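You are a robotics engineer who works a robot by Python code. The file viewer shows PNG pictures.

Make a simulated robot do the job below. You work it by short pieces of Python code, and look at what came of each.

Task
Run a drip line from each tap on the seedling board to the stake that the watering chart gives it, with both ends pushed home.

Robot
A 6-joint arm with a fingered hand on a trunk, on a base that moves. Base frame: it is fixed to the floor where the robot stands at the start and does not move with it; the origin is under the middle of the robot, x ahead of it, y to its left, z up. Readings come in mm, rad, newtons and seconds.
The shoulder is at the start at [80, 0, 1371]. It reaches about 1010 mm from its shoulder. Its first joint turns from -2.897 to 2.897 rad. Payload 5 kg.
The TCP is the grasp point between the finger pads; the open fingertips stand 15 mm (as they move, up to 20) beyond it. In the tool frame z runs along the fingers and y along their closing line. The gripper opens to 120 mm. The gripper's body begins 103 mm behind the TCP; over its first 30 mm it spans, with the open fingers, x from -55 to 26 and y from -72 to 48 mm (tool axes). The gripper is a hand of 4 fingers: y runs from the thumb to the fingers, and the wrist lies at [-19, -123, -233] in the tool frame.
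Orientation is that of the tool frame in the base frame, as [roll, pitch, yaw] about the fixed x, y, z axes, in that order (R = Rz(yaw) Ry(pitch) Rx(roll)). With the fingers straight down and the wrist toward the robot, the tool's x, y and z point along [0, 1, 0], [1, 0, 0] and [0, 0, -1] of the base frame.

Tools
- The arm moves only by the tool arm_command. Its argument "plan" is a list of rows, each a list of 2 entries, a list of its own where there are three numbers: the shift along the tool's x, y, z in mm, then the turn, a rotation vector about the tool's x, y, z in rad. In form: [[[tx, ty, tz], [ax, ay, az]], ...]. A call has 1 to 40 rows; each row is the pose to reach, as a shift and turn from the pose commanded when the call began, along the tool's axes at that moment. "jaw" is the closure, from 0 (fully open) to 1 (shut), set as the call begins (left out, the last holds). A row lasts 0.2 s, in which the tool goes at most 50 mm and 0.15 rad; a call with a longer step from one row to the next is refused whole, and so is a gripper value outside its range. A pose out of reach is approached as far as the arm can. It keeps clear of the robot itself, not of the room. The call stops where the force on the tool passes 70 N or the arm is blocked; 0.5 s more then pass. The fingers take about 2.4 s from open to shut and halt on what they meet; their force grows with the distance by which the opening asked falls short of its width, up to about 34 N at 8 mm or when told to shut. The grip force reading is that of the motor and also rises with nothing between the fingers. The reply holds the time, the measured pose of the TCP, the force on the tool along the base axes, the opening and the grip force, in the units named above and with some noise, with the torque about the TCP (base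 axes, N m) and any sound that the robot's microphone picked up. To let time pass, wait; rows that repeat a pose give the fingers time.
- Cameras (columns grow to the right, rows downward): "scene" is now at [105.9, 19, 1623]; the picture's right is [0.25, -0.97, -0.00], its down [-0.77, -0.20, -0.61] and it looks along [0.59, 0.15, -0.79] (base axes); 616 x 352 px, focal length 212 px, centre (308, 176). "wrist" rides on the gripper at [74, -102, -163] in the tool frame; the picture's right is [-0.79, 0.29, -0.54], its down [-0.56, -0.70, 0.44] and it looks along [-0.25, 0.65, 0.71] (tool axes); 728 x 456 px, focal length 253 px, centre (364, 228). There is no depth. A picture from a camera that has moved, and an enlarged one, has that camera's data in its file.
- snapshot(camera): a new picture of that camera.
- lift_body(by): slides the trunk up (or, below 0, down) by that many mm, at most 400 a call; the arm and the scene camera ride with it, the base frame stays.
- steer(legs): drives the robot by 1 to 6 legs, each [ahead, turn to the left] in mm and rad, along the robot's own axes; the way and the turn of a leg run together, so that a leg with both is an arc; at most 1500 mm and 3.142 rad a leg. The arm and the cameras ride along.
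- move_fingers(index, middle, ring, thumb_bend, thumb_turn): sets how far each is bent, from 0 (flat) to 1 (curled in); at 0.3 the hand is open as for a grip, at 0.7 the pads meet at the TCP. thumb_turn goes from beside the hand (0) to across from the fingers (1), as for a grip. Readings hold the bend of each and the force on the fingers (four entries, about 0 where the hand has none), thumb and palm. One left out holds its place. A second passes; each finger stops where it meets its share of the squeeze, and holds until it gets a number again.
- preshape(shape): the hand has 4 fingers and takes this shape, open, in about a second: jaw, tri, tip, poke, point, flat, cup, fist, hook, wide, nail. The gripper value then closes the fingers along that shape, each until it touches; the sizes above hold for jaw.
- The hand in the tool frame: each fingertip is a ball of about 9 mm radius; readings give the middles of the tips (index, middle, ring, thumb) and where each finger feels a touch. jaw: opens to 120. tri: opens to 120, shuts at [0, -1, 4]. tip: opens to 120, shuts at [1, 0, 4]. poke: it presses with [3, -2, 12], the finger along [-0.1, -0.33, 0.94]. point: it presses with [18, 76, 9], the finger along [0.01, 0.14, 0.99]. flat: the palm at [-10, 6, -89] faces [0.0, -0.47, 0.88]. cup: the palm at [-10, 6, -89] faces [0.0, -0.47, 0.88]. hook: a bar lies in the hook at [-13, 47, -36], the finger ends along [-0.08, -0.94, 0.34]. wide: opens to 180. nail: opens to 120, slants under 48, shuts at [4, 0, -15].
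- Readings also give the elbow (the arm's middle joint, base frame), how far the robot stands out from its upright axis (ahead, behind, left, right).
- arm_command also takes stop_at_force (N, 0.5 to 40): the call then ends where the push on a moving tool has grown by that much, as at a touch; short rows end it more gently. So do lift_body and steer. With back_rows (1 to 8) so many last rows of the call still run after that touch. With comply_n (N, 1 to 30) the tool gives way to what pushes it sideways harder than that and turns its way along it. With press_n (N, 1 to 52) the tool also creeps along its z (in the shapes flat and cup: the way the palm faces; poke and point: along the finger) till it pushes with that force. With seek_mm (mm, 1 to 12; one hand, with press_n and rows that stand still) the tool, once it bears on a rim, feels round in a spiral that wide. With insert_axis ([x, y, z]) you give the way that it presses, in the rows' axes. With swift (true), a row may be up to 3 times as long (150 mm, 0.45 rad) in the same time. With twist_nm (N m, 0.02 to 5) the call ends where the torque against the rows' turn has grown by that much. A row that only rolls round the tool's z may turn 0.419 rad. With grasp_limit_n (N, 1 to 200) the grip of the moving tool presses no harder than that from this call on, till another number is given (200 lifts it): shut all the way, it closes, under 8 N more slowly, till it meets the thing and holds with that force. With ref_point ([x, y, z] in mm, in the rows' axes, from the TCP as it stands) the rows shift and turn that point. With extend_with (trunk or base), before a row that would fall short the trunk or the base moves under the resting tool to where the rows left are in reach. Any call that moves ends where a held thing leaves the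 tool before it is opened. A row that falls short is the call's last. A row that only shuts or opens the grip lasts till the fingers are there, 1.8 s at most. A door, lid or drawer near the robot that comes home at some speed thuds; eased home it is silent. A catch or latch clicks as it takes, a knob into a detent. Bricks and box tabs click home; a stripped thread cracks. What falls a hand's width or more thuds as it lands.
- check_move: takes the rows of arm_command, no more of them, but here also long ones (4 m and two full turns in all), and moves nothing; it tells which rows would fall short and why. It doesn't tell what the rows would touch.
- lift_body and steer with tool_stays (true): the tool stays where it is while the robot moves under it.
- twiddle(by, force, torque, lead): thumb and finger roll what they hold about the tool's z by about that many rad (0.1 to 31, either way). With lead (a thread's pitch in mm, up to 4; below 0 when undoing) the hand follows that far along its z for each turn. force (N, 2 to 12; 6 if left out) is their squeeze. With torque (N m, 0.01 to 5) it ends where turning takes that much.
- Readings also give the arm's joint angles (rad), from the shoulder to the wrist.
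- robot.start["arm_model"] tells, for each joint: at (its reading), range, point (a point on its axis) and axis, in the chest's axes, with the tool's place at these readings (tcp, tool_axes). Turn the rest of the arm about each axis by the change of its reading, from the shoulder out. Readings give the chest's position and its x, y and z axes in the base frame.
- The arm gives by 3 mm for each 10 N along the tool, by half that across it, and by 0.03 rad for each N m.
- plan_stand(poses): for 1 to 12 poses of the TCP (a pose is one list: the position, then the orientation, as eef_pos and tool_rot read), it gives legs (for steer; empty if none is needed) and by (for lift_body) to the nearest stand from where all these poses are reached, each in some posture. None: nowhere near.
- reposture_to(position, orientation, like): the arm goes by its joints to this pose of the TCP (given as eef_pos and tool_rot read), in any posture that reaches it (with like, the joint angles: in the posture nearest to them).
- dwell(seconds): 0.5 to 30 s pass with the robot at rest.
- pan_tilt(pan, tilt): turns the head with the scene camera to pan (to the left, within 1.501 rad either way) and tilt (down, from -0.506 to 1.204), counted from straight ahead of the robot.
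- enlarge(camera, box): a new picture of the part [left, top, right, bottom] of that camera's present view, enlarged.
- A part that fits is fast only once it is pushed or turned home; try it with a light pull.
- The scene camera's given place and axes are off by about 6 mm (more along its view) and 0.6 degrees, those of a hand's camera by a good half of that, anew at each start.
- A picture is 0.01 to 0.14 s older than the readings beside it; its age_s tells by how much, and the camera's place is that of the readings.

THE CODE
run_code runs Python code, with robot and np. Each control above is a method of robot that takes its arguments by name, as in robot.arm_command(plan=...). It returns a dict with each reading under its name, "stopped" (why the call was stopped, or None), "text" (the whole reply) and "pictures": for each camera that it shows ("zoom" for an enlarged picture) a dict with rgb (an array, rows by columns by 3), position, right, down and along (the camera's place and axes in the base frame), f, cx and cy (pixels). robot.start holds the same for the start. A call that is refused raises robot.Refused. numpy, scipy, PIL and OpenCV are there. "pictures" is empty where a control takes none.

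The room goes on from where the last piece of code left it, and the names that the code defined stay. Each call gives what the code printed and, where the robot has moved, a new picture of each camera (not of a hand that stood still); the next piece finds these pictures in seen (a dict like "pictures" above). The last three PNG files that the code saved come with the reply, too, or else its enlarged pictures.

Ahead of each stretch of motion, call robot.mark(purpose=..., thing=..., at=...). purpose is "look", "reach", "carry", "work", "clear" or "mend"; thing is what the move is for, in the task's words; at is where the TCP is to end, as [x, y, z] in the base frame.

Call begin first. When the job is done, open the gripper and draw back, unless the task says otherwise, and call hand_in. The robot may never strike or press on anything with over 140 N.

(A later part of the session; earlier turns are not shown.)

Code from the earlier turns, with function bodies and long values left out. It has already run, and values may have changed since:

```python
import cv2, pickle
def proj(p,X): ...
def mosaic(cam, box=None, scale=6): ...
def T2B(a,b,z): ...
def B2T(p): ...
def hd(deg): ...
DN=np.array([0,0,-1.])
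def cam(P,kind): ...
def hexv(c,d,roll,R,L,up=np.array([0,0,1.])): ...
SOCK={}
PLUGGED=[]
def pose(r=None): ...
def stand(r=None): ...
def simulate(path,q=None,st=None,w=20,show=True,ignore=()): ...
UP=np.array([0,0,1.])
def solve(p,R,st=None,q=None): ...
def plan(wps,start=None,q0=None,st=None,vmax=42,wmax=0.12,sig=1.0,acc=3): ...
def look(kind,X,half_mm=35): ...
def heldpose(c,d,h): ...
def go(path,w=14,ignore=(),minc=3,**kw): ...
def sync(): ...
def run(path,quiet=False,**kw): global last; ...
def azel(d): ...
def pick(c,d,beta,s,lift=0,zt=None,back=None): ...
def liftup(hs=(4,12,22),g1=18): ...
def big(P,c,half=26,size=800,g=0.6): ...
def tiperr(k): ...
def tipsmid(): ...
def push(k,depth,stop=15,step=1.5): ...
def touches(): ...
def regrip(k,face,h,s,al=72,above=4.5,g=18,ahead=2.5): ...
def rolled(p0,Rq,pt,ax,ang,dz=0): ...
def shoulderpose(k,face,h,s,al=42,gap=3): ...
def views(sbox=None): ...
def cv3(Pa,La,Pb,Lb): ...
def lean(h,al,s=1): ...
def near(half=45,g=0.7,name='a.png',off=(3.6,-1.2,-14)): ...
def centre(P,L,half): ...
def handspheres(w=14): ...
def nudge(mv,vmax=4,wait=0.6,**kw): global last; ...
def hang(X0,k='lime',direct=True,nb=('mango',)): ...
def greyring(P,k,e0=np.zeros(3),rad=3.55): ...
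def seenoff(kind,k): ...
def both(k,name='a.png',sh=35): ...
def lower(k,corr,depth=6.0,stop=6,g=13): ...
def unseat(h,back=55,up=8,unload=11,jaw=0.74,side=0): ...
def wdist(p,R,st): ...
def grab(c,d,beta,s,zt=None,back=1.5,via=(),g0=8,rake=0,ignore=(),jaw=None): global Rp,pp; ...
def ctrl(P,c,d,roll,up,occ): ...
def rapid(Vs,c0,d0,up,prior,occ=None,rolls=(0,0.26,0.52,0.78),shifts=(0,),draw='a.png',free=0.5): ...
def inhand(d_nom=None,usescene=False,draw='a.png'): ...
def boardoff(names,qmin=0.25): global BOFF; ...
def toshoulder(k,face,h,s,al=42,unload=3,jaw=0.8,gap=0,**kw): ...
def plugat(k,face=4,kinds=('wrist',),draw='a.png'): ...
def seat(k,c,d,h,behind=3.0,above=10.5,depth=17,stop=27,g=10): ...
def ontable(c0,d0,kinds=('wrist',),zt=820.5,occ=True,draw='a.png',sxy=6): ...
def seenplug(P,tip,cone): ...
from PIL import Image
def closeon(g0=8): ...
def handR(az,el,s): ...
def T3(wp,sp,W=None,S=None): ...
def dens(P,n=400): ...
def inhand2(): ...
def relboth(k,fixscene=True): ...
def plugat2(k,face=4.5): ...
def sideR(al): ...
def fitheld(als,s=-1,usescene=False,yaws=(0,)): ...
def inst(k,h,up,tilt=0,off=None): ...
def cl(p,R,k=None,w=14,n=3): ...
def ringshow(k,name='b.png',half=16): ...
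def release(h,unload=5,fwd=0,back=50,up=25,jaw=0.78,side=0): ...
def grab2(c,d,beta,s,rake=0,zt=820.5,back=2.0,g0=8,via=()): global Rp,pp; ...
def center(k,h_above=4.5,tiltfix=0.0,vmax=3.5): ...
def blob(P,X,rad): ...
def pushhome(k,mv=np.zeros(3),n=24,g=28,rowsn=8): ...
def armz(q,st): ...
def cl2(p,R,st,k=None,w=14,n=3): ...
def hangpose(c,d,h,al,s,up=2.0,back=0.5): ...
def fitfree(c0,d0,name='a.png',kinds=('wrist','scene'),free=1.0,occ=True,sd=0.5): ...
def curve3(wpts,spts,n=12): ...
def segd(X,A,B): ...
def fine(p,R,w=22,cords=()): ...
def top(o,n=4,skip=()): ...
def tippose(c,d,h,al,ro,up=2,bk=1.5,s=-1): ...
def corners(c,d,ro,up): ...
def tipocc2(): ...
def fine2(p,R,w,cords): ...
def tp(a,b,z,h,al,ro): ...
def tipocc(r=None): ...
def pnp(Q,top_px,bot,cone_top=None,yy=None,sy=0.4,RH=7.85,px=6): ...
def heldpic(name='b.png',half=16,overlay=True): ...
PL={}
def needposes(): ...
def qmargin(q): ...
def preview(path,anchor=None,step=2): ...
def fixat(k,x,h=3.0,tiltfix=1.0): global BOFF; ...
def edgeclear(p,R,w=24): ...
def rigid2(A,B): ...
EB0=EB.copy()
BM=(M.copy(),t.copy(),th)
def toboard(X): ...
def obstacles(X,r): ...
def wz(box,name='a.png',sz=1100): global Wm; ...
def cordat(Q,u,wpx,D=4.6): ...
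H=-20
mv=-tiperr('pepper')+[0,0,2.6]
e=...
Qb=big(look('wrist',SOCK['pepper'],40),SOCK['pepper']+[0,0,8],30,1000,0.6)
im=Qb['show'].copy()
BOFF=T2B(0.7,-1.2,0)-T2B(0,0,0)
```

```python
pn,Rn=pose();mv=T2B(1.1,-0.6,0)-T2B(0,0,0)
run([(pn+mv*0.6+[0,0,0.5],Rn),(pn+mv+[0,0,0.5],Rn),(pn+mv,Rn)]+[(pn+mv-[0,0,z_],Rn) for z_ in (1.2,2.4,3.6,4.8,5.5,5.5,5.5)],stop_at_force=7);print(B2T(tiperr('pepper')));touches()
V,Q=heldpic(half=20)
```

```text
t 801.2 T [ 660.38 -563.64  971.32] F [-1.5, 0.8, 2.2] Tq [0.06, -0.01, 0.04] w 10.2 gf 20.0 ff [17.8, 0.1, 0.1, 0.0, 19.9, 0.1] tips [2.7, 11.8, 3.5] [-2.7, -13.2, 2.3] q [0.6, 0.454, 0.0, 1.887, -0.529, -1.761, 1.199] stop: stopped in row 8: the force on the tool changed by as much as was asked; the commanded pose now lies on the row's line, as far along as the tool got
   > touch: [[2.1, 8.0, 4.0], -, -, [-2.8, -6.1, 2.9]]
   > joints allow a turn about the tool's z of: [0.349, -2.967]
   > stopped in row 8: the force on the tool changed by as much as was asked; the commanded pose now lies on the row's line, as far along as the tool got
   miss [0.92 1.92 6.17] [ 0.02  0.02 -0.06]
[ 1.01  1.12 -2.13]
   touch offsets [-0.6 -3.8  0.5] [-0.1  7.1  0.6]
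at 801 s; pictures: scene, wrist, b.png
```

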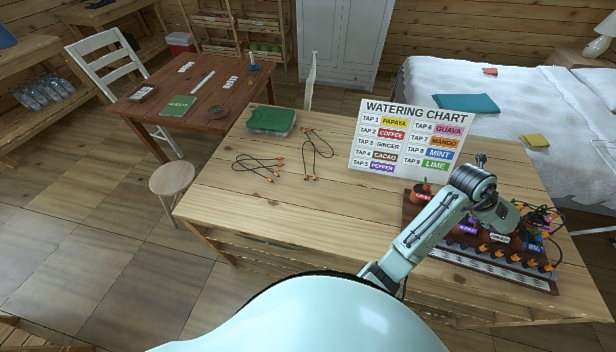

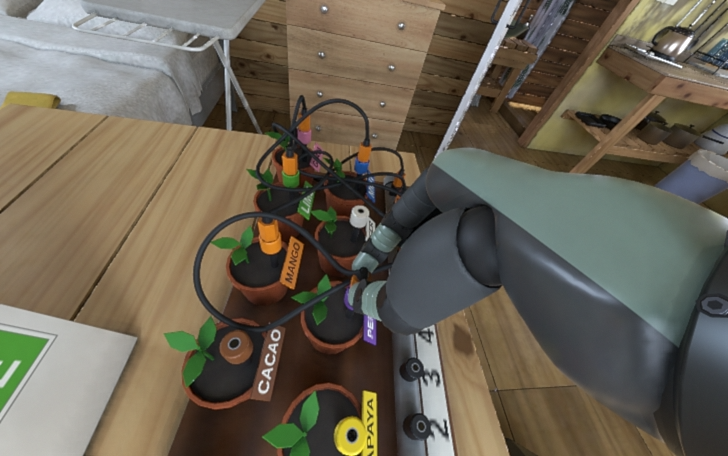

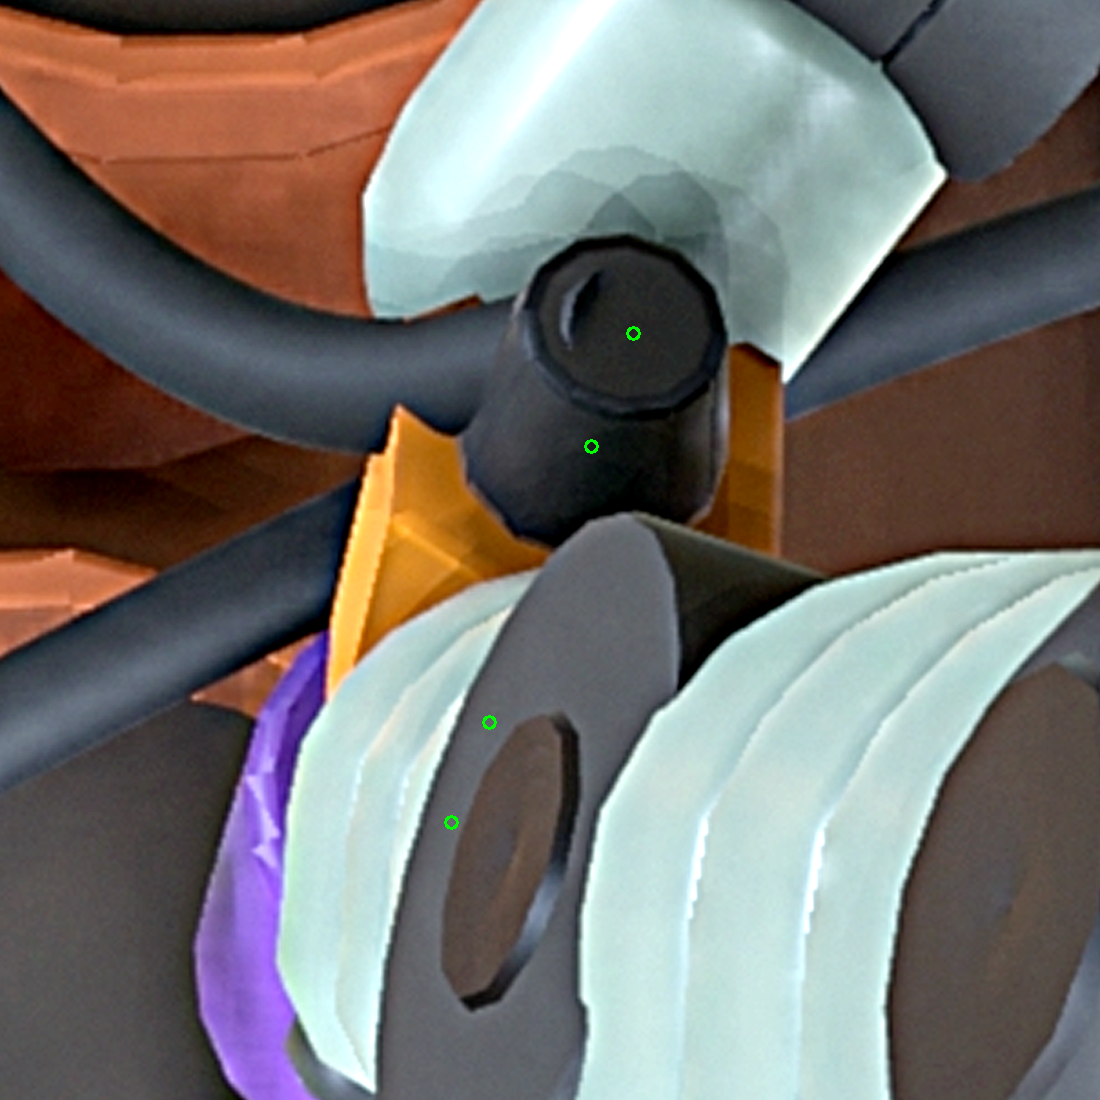

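```python
snap=pushhome('pepper',mv=T2B(-1.5,-0.8,0)-T2B(0,0,0),n=24,g=28);print(snap);touches()
V,Q=heldpic(half=20)
```

```text
t 802.9 T [ 659.3  -564.06  964.49] F [-2.1, 5.6, 23.1] Tq [0.02, -0.05, -0.02] w 8.6 gf 28.0 ff [28.5, 0.1, 0.0, 0.0, 33.8, 0.1] tips [4.2, 10.9, 3.9] [-2.7, -13.2, 2.3] q [0.604, 0.433, 0.0, 1.885, -0.524, -1.724, 1.216] stop: None
   > mean force: [-1.46, 3.88, 20.54]
   > touch: [[1.7, 6.9, 3.7], -, -, [-1.9, -6.1, 3.5]]
   > joints allow a turn about the tool's z of: [0.524, -3.142]
   > heard: snap
   miss [ 0.43  0.38 -6.83] [-0.44 -1.    0.12]
tips mid [ 1.45  2.12 16.75]
True
   touch offsets [-2.5 -4.  -0.2] [0.8 7.1 1.2]
at 803 s; pictures: scene, wrist, b.png
```

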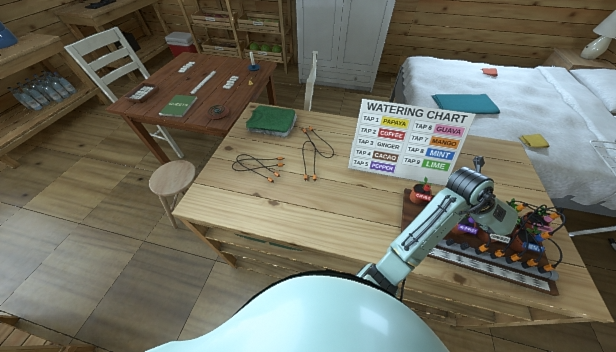

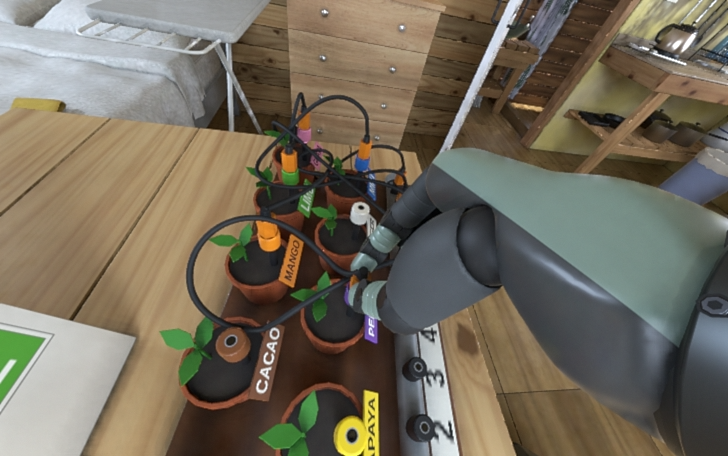

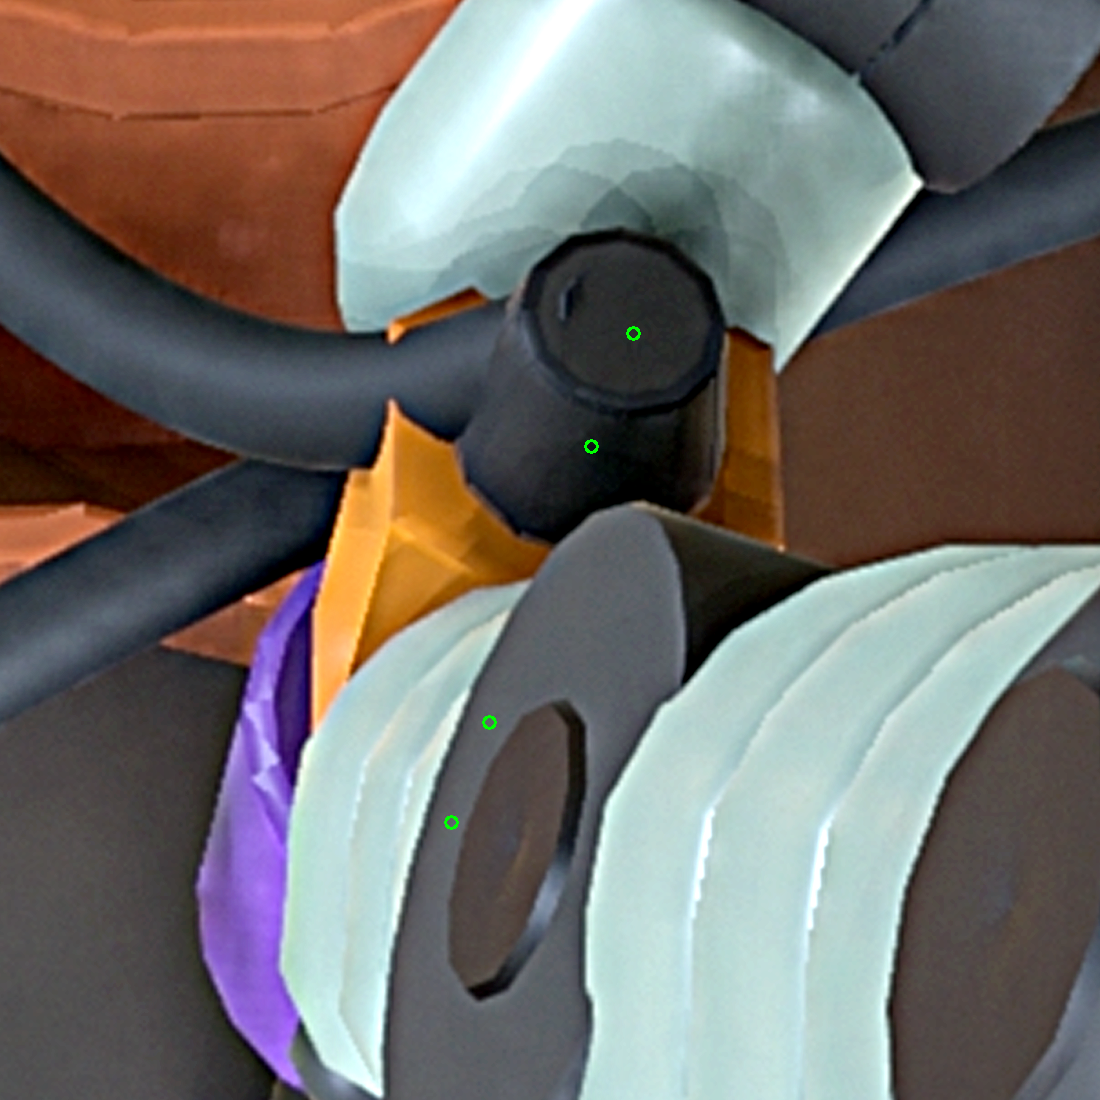

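```python
release(H,unload=9,back=42,up=55,jaw=0.80,side=20);PLUGGED.append('pepper')
W0,Sm=views([370,150,580,300])
X=SOCK['pepper']+[0,0,6];Qk=big(look('wrist',X,26),X,24,600,0.65);Image.fromarray(Qk['show']).save('a.png')
```

```text
t 805.3 T [ 627.61 -531.87 1015.32] F [-0.5, -1.3, -0.1] Tq [0.01, -0.01, -0.01] w 23.1 gf 0.0 ff [0.0, 0.0, 0.1, 0.1, 0.1, 0.0] tips [0.6, 21.0, 5.5] [0.3, -22.0, 3.9] q [0.583, 0.447, 0.0, 2.079, -0.567, -1.923, 1.11] stop: None
   > joints allow a turn about the tool's z of: [0.175, -2.793]
   miss [  0.93  -0.97 -13.16] [ 0.32  0.9  -0.12]
at 805 s; pictures: scene, wrist, w.png, s.png, a.png
```

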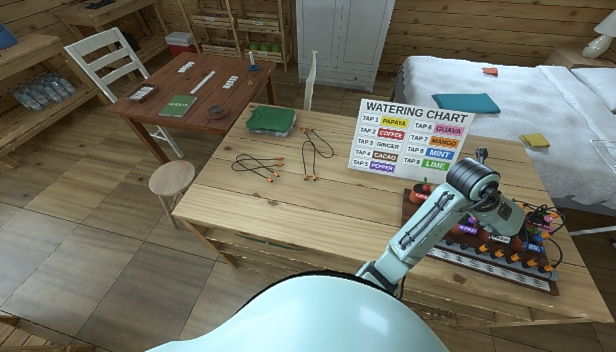

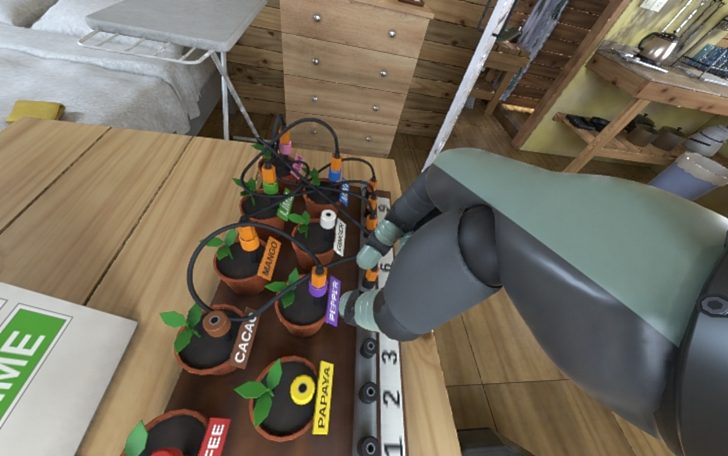

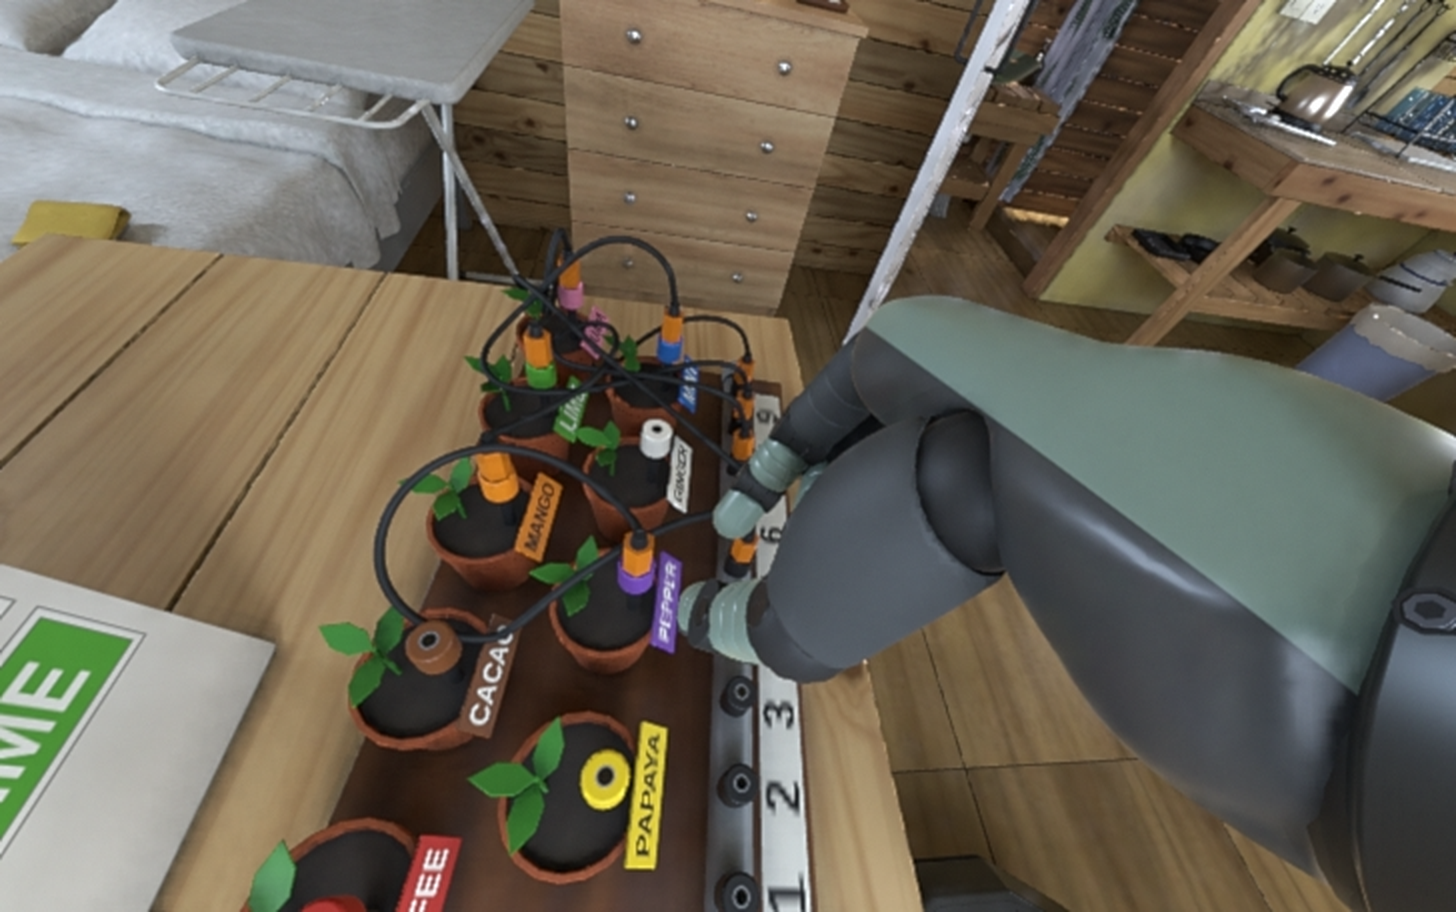

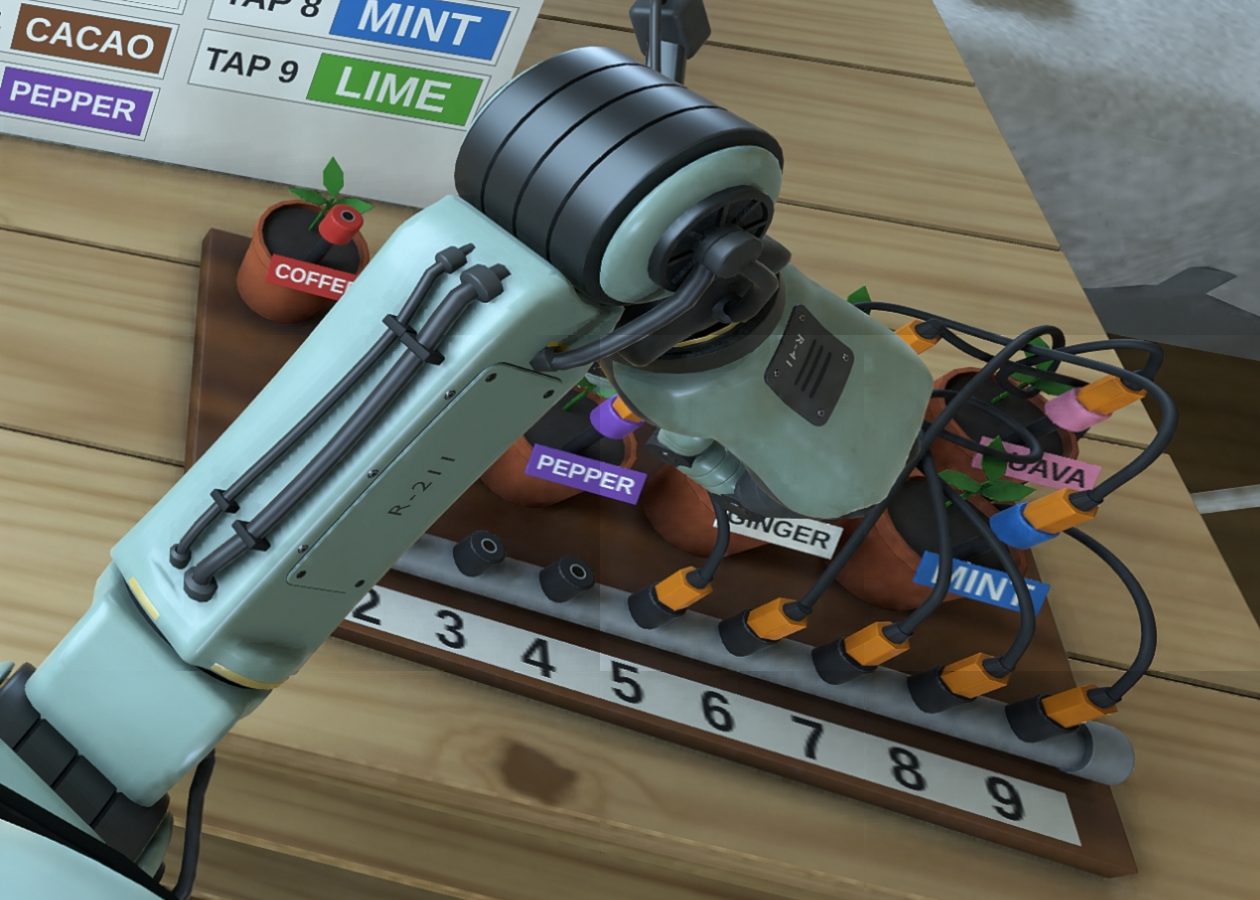

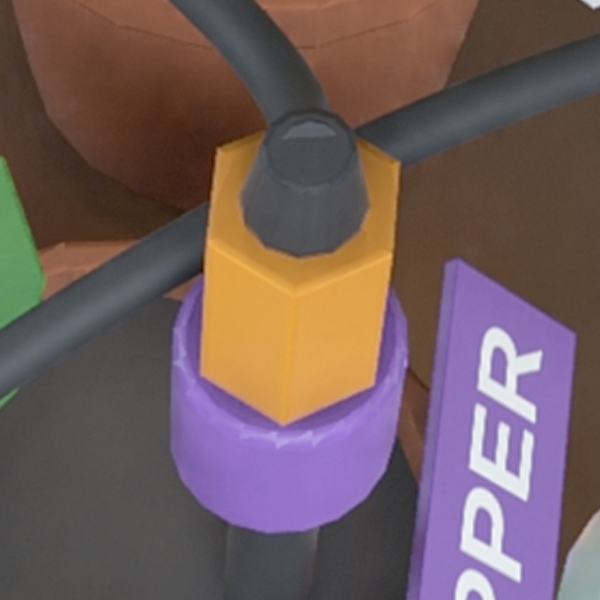

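```python
Sm=cam(mosaic('scene',[220,110,350,200],6),'scene');Image.fromarray(Sm['rgb']).resize((1170,810),Image.LANCZOS).save('s.png')
cS,dS=ontable(*PL['V1'],kinds=('scene',),occ=False,draw=None)
ph,Rh=pick(cS,dS,22,-1,lift=28)
robot.mark(purpose='reach',thing='drip line for tap 4',at=pick(cS,dS,22,-1)[0].round().tolist())
last=robot.preshape(shape='nail');sync();SHAPE='nail'
path=plan([(T2B(640,-330,1005),None),(T2B(700,-50,950),None),(T2B(722,140,905),None),(ph,Rh,'j')],vmax=44,wmax=0.13,sig=1.2)
go(path+[path[-1]],w=60,jaw=0.80)
cP,dP=ontable(cS,dS)
```

```text
plug [723.1 175.8 827.8] [-114.8    3.7] score 0.87 [0. 0.]
rows 21 ikerr 0.0 margin 0.09 dq 0.19 min|j6| 1.83 wd 656 qend [-0.79  0.62  1.23 -0.8  -1.83  0.88] [('table', (28, 20)), ('pepper', (57, 0)), ('papaya', (76, 1)), ('leaf papaya', (91, 1))]
t 811.6 T [720.32 170.51 845.87] F [0.8, 1.1, 0.2] Tq [-0.01, -0.01, -0.01] w 25.3 gf 0.0 ff [0.0, 0.0, 0.1, 0.1, 0.1, 0.1] tips [3.5, 21.5, -14.4] [2.4, -21.2, -16.9] q [-0.789, 0.62, 0.0, 1.227, -0.81, -1.836, 0.876] stop: None
   > joints allow a turn about the tool's z of: [0.698, -2.618]
   miss [-1.18  1.96 -1.18] [-0.18 -0.22  0.13]
plug [723.48 179.23 829.48] [-115.6    4.3] score 0.79 [0. 0.]
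at 812 s; pictures: scene, wrist, s.png, a.png
```

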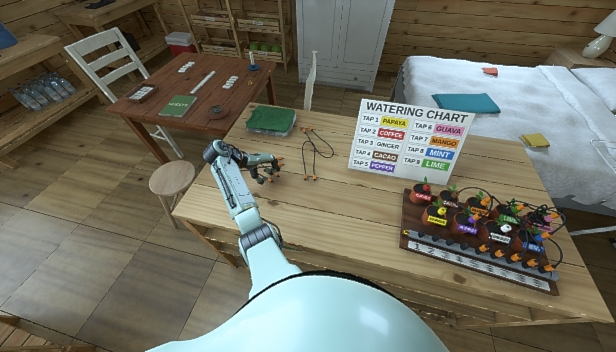

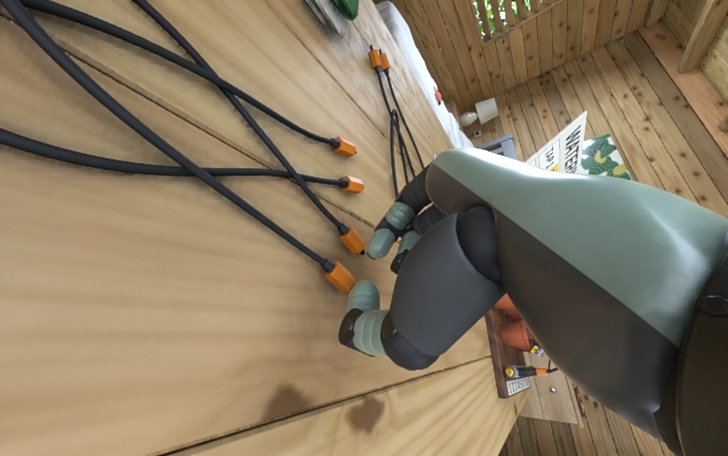

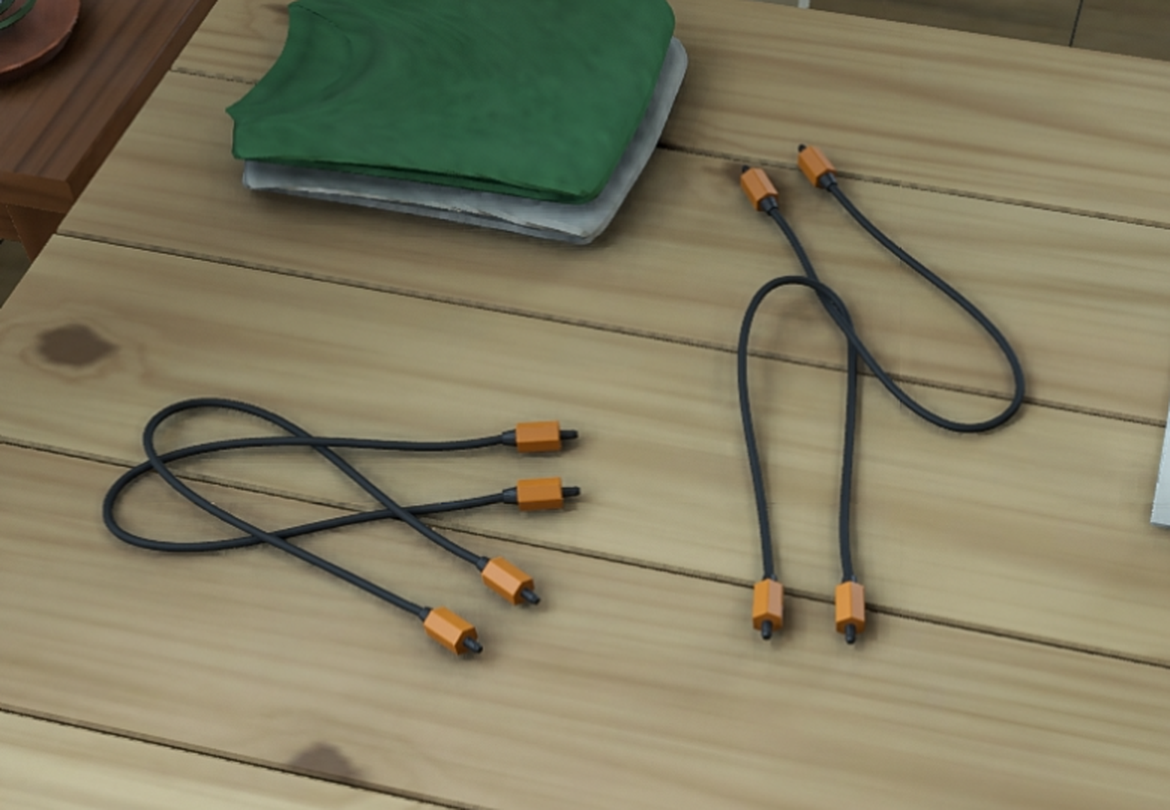

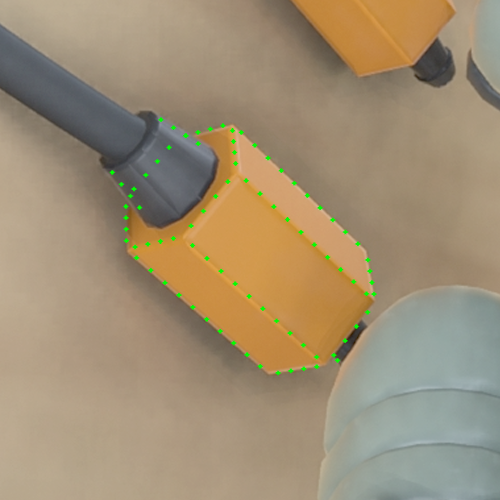

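```python
ok=grab2(cP,dP,22,-1,rake=17)
if ok:
    robot.mark(purpose='carry',thing='drip line end to tap 4',at=(SOCK['t4']+[0,0,25]).round().tolist())
    liftup(g1=22);touches();fitheld([68,80])
```

```text
rows 7 ikerr 0.0 margin 0.18 dq 0.02 min|j6| 1.81 wd 667 qend [-0.82  0.61  1.17 -0.79 -1.82  0.96] [('shirt', (197, 0)), ('chart', (325, 2)), ('board', (429, 0)), ('pipe', (441, 0))]
down: off [ 0.71 -0.46 -2.56] F [-0.4, -0.5, 0.6] [0.0, 0.1, 0.0, 0.0, 0.0, 0.0] ['mean force: [-0.08, -0.17, 0.21]']
down: off [ 1.   -0.09 -3.12] F [0.3, 0.0, 4.3] [2.4, 0.1, 0.0, 0.0, 1.7, 0.1] ['mean force: [0.1, -0.39, 3.3]', 'touch: [[8.1, 16.2, -6.5], -, -, [10.2, -15.8, -6.4]]']
gap 29.2 [4.2, 0.0, 0.1, 0.0, 1.9, 0.1] ['touch: [[8.1, 6.7, -11.5], -, -, [5.1, -9.3, -14.4]]']
t 818.1 T [707.28 180.45 839.1 ] F [-1.0, 0.7, -0.3] Tq [-0.03, 0.01, -0.01] w 7.2 gf 10.2 ff [6.9, 0.0, 0.1, 0.0, 7.4, 0.1] tips [5.5, 10.3, -14.3] [2.6, -16.0, -16.1] q [-0.813, 0.611, 0.0, 1.222, -0.803, -1.85, 0.918] stop: None
   > touch: [[1.0, 4.3, -8.4], -, -, [1.2, -8.0, -9.7]]
   > joints allow a turn about the tool's z of: [0.698, -2.618]
   miss [0.2  1.15 0.88] [-0.09  0.09 -0.1 ]
   touch offsets [-4.5 -6.   5.9] [-1.4  8.   6.4]
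[np.float64(0.33), np.float64(0.45)] held c [  2.9   -1.62 -13.01] rel. tips [-1.15  1.23  2.19] alpha -90.7 yaw -0.3 roll 23 score 0.45 off [0. 0.] tip [-17.1   -1.71 -13.26]
at 818 s; pictures: scene, wrist, a.png
```

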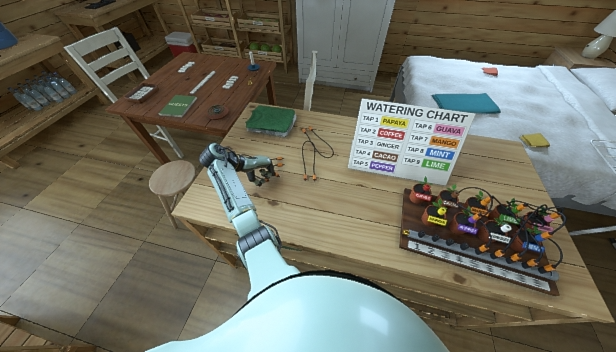

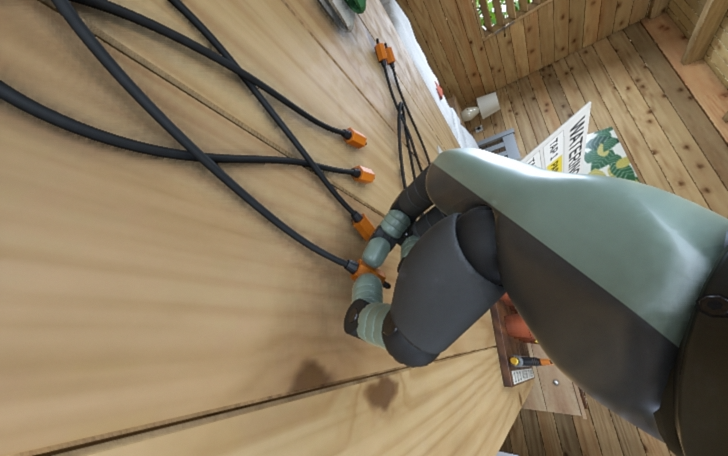

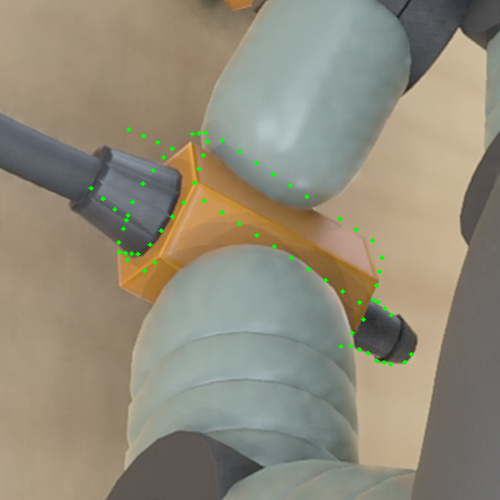

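```python
robot.mark(purpose='mend',thing='drip line end, pinched by its corners',at=(pose()[0]-[0,0,22]).round().tolist())
def setdown(h=22,jaw=0.82,mv=np.zeros(3)):
    p0,Rq=pose()
    run([(p0+mv*f_-[0,0,z_],Rq) for f_,z_ in ((0.3,6),(0.7,13),(1,h-4),(1,h-2.5))],quiet=True,grasp_limit_n=8)
    p0,Rq=pose()
    run([(p0,Rq)]*5,jaw=jaw,press_n=3,insert_axis=(Rq.T@DN).tolist(),quiet=True);print(B2T(tipsmid()),last['finger forces'])
def rollof(c0,d0,draw='a.png',zt=820.5):
    V=look('wrist',c0,28);p,R=pose();y=R[:,1]
    def prior(c,d): return np.r_[(c-c0)[:2]/5,(c[2]-zt-7.8)/0.9,(d[2]-0.03)/0.06,np.cross(d,d0)[2]/0.2]
    c,d,ro,sc,off=rapid([V],c0,d0,UP,prior,tipocc(),shifts=(-2,1),draw=draw)
    v=hexv(c,d,ro,1,0,UP)[0]-c;yy=y-d*(y@d);yy/=np.linalg.norm(yy);n=np.cross(d,yy);n*=np.sign(n[2])
    r=(-np.degrees(np.arctan2(v@n,v@yy))+30)%60-30
    print('plug',B2T(c),azel(d),'score %.2f'%sc,'rel tips (tool)',R.T@(c-tipsmid()),'roll (+: top toward index; 30 = flats) %.0f'%r);return c,d,r
setdown()
p,R=pose();d0=-R[:,0]*[1,1,0];d0/=np.linalg.norm(d0);c0=tipsmid()+R[:,1]*3;c0[2]=828.3
c,d,r=rollof(c0,d0)
```

```text
[709.73 188.74 830.81] [2.1, 0.0, 0.0, 0.0, 1.4, 0.0]
plug [710.16 184.77 828.39] (np.float64(-115.6), np.float64(-1.6)) score 0.34 rel tips (tool) [-2.19  2.05  3.58] roll (+: top toward index; 30 = flats) -16
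at 822 s; pictures: scene, wrist, a.png
```

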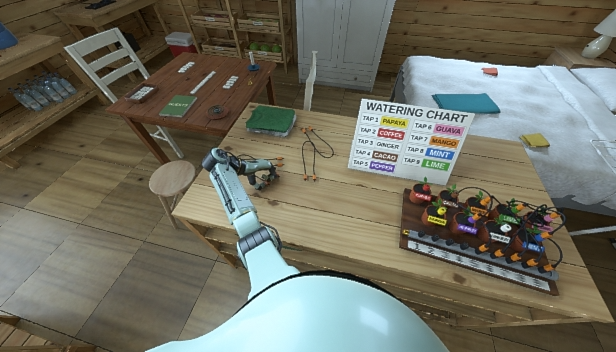

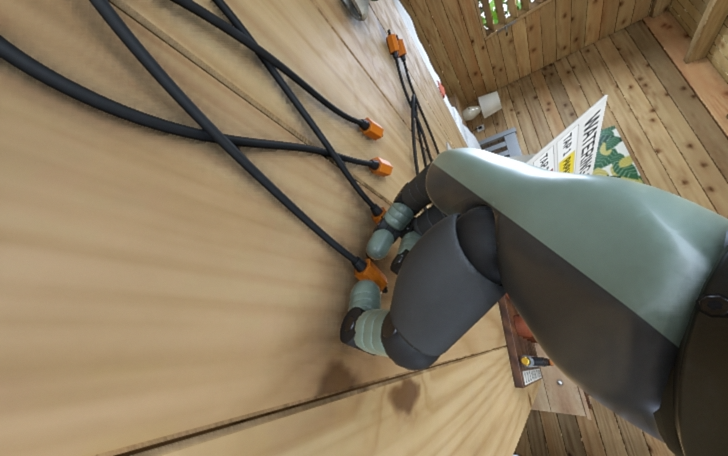

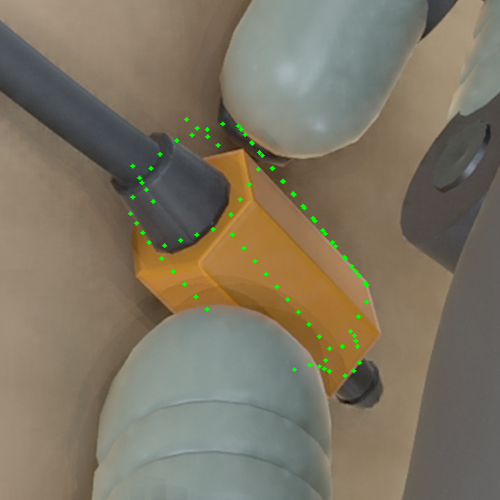

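```python
def rollof(c0,d0,draw='a.png',zt=820.5):
    V=look('wrist',c0,28);p,R=pose();y=R[:,1];res=[]
    for dy in (-3,-1,1,3):
        c1=c0+y*dy
        def prior(c,d): return np.r_[(c-c0)[:2]/6,(c[2]-zt-7.8)/0.9,(d[2]-0.03)/0.06,np.cross(d,d0)[2]/0.2]
        c,d,ro,sc,off=rapid([V],c1,d0,UP,prior,tipocc(),shifts=(-2,1,3),draw=None);res.append((sc,c,d,ro))
    sc,c,d,ro=max(res,key=lambda t:t[0]);c,d,ro,sc,off=rapid([V],c,d,UP,prior,tipocc(),rolls=(ro,),draw=draw)
    v=hexv(c,d,ro,1,0,UP)[0]-c;yy=y-d*(y@d);yy/=np.linalg.norm(yy);n=np.cross(d,yy);n*=np.sign(n[2])
    r=(-np.degrees(np.arctan2(v@n,v@yy))+30)%60-30
    print('plug',B2T(c),azel(d),'score %.2f'%sc,'rel tips (tool)',R.T@(c-tipsmid()),'roll (+: top toward index; 30 = flats) %.0f'%r);return c,d,r
c0=tipsmid()+R[:,1]*0.5;c0[2]=828.3
c,d,r=rollof(c0,d0)
```

```text
plug [706.95 186.11 829.84] (np.float64(-118.2), np.float64(5.0)) score 0.75 rel tips (tool) [-3.   -1.36  2.17] roll (+: top toward index; 30 = flats) 30
at 822 s; pictures: a.png
```

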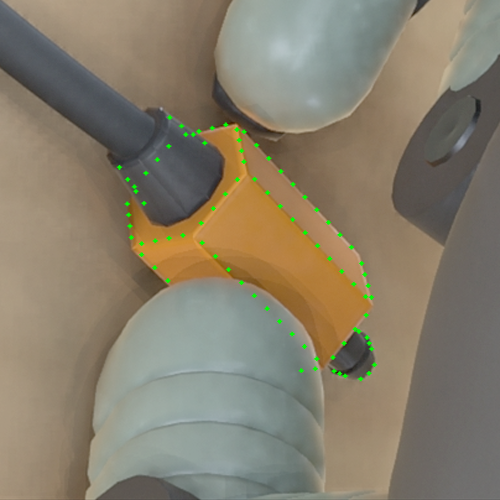

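```python
ok=closeon(8)
robot.mark(purpose='carry',thing='drip line end to tap 4',at=(SOCK['t4']+[0,0,25]).round().tolist())
liftup(g1=22);touches();fitheld([66,78])
```

```text
gap 30.0 [4.7, 0.0, 0.1, 0.0, 3.0, 0.0] ['touch: [[8.0, 7.3, -10.3], -, -, [5.6, -8.8, -11.9]]']
t 824.0 T [706.29 179.21 837.39] F [-0.2, -0.6, 0.3] Tq [0.01, 0.01, 0.01] w 7.5 gf 10.0 ff [6.8, 0.0, 0.0, 0.1, 6.5, 0.0] tips [5.6, 11.9, -14.4] [2.8, -16.4, -16.7] q [-0.813, 0.609, 0.0, 1.223, -0.801, -1.85, 0.92] stop: None
   > touch: [[1.9, 4.8, -8.7], -, -, [1.3, -7.6, -9.3]]
   > joints allow a turn about the tool's z of: [0.698, -2.618]
   miss [-0.54 -0.48 -2.31] [ 0.01  0.11 -0.04]
   touch offsets [-3.7 -7.1  5.7] [-1.5  8.8  7.4]
[np.float64(0.29), np.float64(0.5)] held c [  1.69  -1.75 -11.07] rel. tips [-2.51  0.5   4.48] alpha -91.1 yaw 1.5 roll 56 score 0.69 off [0. 0.] tip [-18.3   -1.21 -11.44]
at 824 s; pictures: scene, wrist, a.png
```

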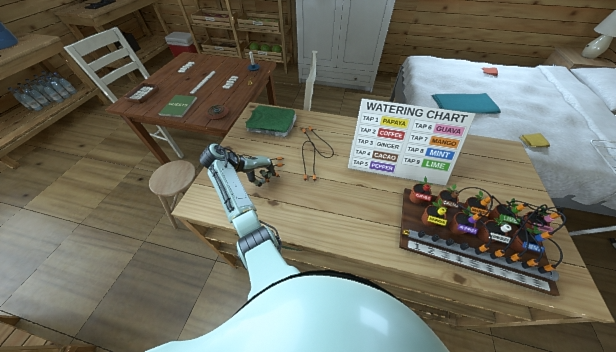

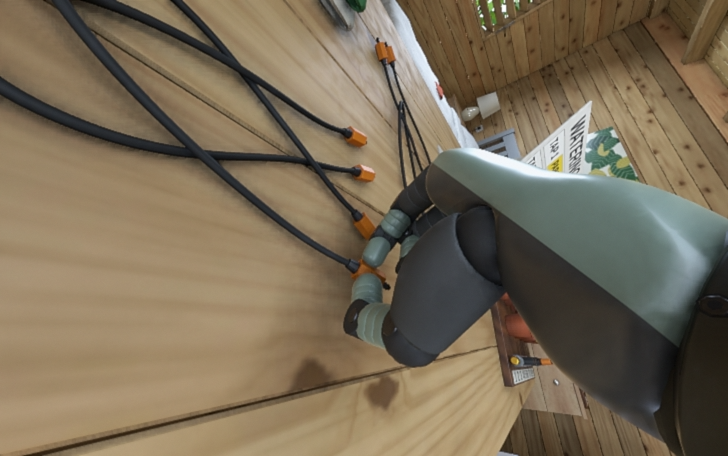

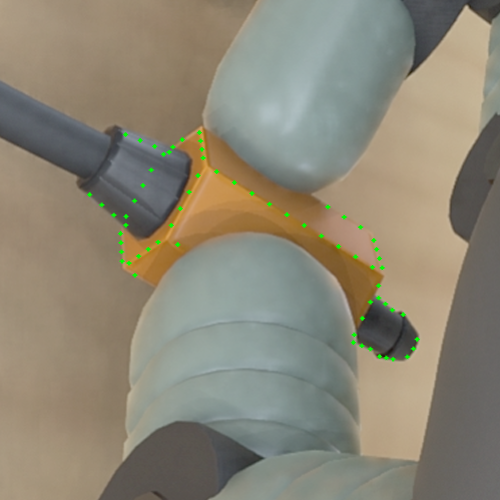

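```python
a_=np.radians(91);inhand(np.array([-np.sin(a_),0,np.cos(a_)]))
for b_ in (150,50,-50,-200):
  for az in (-170,-150,-130):
    out=[]
    for be in (0,10,20):
        p,R=pick(T2B(455,b_,827),hd(az),be,-1);p=p-[0,0,5];q=solve(p,R)
        out.append((None if q is None else np.round(q[[1,3,4,5,6]],2).tolist(),round(float(edgeclear(p,R,26)))))
    print(b_,az,*out)
print('ramp')
for az in (-95,-75):
    for be in (35,45):
        p,R=pick(T2B(695,-358,827),hd(az),be,-1);print(az,be,cl2(p,R,stand(),'table',w=26))
```

```text
held c [  1.73  -1.68 -11.14] rel. tips [-2.47  0.57  4.41] alpha -90.7 yaw 1.3 roll 57 score 0.72 off [0. 0.] tip [-18.27  -1.22 -11.38]
150 -170 ([0.25, 1.75, -0.64, -2.48, 2.1], 12) ([0.31, 1.67, -0.56, -2.55, 2.02], 12) ([0.36, 1.57, -0.48, -2.61, 1.95], 11)
150 -150 ([0.17, 1.87, -0.76, -2.33, 1.77], 6) ([0.24, 1.77, -0.73, -2.42, 1.66], 6) ([0.31, 1.65, -0.71, -2.49, 1.56], 6)
150 -130 ([0.07, 1.99, -0.79, -2.16, 1.5], 2) ([0.15, 1.89, -0.81, -2.26, 1.37], 2) ([0.23, 1.77, -0.83, -2.34, 1.25], 2)
50 -170 ([0.05, 2.01, -0.74, -2.45, 1.9], 12) ([0.11, 1.93, -0.7, -2.54, 1.78], 12) ([0.17, 1.84, -0.67, -2.61, 1.66], 11)
50 -150 ([-0.04, 2.12, -0.8, -2.29, 1.63], 6) ([0.04, 2.03, -0.81, -2.39, 1.48], 6) ([0.11, 1.92, -0.83, -2.47, 1.34], 6)
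50 -130 ([-0.15, 2.22, -0.78, -2.09, 1.39], 2) ([-0.06, 2.14, -0.83, -2.21, 1.24], 2) ([0.02, 2.03, -0.89, -2.3, 1.1], 2)
-50 -170 ([-0.13, 2.21, -0.79, -2.35, 1.71], 12) ([-0.06, 2.13, -0.8, -2.44, 1.55], 12) ([0.01, 2.03, -0.82, -2.53, 1.39], 11)
-50 -150 ([-0.24, 2.3, -0.79, -2.15, 1.49], 6) ([-0.15, 2.23, -0.83, -2.27, 1.32], 6) ([-0.07, 2.13, -0.89, -2.36, 1.16], 6)
-50 -130 ([-0.37, 2.4, -0.73, -1.91, 1.26], 2) ([-0.26, 2.32, -0.8, -2.06, 1.11], 2) ([-0.18, 2.23, -0.88, -2.18, 0.96], 2)
-200 -170 ([-0.34, 2.38, -0.76, -2.01, 1.36], 12) ([-0.24, 2.3, -0.82, -2.15, 1.19], 12) ([-0.15, 2.2, -0.89, -2.25, 1.04], 11)
-200 -150 ([-0.46, 2.45, -0.66, -1.74, 1.1], 6) ([-0.36, 2.39, -0.75, -1.91, 0.98], 6) ([-0.27, 2.31, -0.86, -2.04, 0.86], 6)
-200 -130 ([-0.57, 2.51, -0.46, -1.43, 0.72], 2) ([-0.49, 2.47, -0.63, -1.63, 0.72], 2) ([-0.4, 2.4, -0.77, -1.79, 0.66], 2)
ramp
-95 35 (array([ 0.26,  0.06,  1.93, -0.38, -1.18, -0.38]), [('board', 11.2), ('pot coffee', 20.6), ('pipe', 30.8)])
-95 45 (array([ 0.18,  0.03,  1.9 , -0.59, -1.11, -0.33]), [('board', 10.9), ('pot coffee', 25.5), ('pipe', 31.1)])
-75 35 (array([ 0.41,  0.02,  1.98,  0.04, -1.1 , -0.87]), [('board', -1.3), ('pipe', 17.4), ('pot coffee', 28.5)])
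-75 45 (array([ 0.34, -0.04,  1.98, -0.13, -0.94, -0.85]), [('board', -0.9), ('pipe', 19.7), ('pot coffee', 34.1)])
at 824 s; pictures: a.png
```

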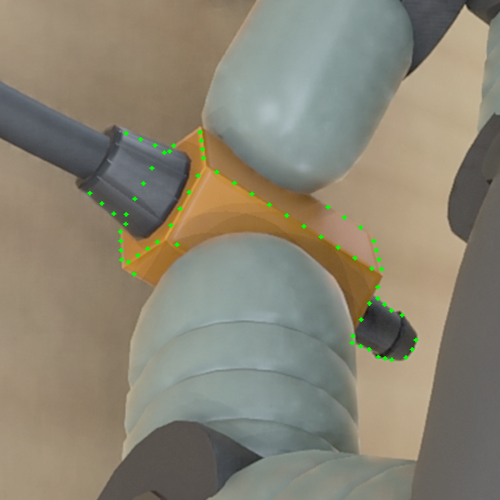

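```python
def boardpt(a,b,z):
    M_,t_,_=BM;X=T2B(a,b,z)+EB0;return np.r_[M_@X[:2]+t_,z]
NB=np.degrees(BM[2])-90
Eg=boardpt(655,-358,836);print(B2T(Eg),NB)
def ramppose(Eg,el,up=0,over=0,az=None):
    az=NB if az is None else az;d=hd(az)*np.cos(np.radians(el))+UP*np.sin(np.radians(el));c=Eg+[0,0,2.6+up]+hd(az)*over-15.5*d
    h=DN-d*(DN@d);h/=np.linalg.norm(h);return heldpose(c,d,h)
pr,Rr=ramppose(Eg,10,up=14,over=4)
robot.mark(purpose='carry',thing='drip line end to the board edge, to pinch it anew',at=pr.round().tolist())
path=plan([(T2B(665,110,870),None),(T2B(645,-60,880),None),(T2B(680,-260,875),None),(pr,Rr,'j')],vmax=36,wmax=0.1,sig=1.2)
simulate(path,w=14);preview(path,step=3)
```

```text
[ 692.9  -379.57  836.  ] -95.17358472216311
rows 19 ikerr 0.0 margin 0.16 dq 0.22 min|j6| 1.46 wd 642 qend [ 0.49  0.19  1.93  0.11 -1.46 -0.42] [('pot coffee', (-5, 18)), ('board', (11, 18)), ('coffee', (16, 18)), ('table', (22, 0))]
[703. 173. 840.] wrist [ 610.  286. 1060.] low 842  barb [-115.   21.] [-0.81  0.57  1.3  -0.79 -1.85  0.9 ]
[671. 107. 865.] wrist [ 548.  163. 1092.] low 869  barb [-108.    9.] [-0.72  0.29  1.86 -0.68 -1.8   0.72]
[653.   4. 876.] wrist [ 522.   36. 1103.] low 881  barb [-102.    6.] [-0.5   0.09  2.16 -0.51 -1.72  0.48]
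[ 653. -100.  879.] wrist [ 522.  -69. 1106.] low 883  barb [-100.    7.] [-0.21  0.02  2.27 -0.33 -1.65  0.23]
[ 670. -204.  876.] wrist [ 540. -168. 1103.] low 880  barb [-100.    8.] [ 0.08  0.04  2.23 -0.16 -1.58 -0.01]
[ 686. -306.  860.] wrist [ 560. -269. 1089.] low 864  barb [-98.  10.] [ 0.35  0.12  2.09  0.   -1.51 -0.26]
[ 695. -372.  839.] wrist [ 574. -340. 1072.] low 844  barb [-95.  10.] [ 0.49  0.19  1.93  0.11 -1.46 -0.42]
[ 695. -372.  839.] wrist [ 574. -340. 1072.] low 844  barb [-95.  10.] [ 0.49  0.19  1.93  0.11 -1.46 -0.42]
at 824 s; pictures: none, as the robot has not moved
```

```python
import inspect
from PIL import Image
s=robot.snapshot(camera='scene')['pictures']['scene']
w=robot.snapshot(camera='wrist')['pictures']['wrist']
Image.fromarray(s['rgb']).resize((1232,704),Image.LANCZOS).save('/tmp/s.png')
Image.fromarray(w['rgb']).resize((1456,912),Image.LANCZOS).save('/tmp/w.png')
```

```text
at 824 s; pictures: s.png, w.png
```

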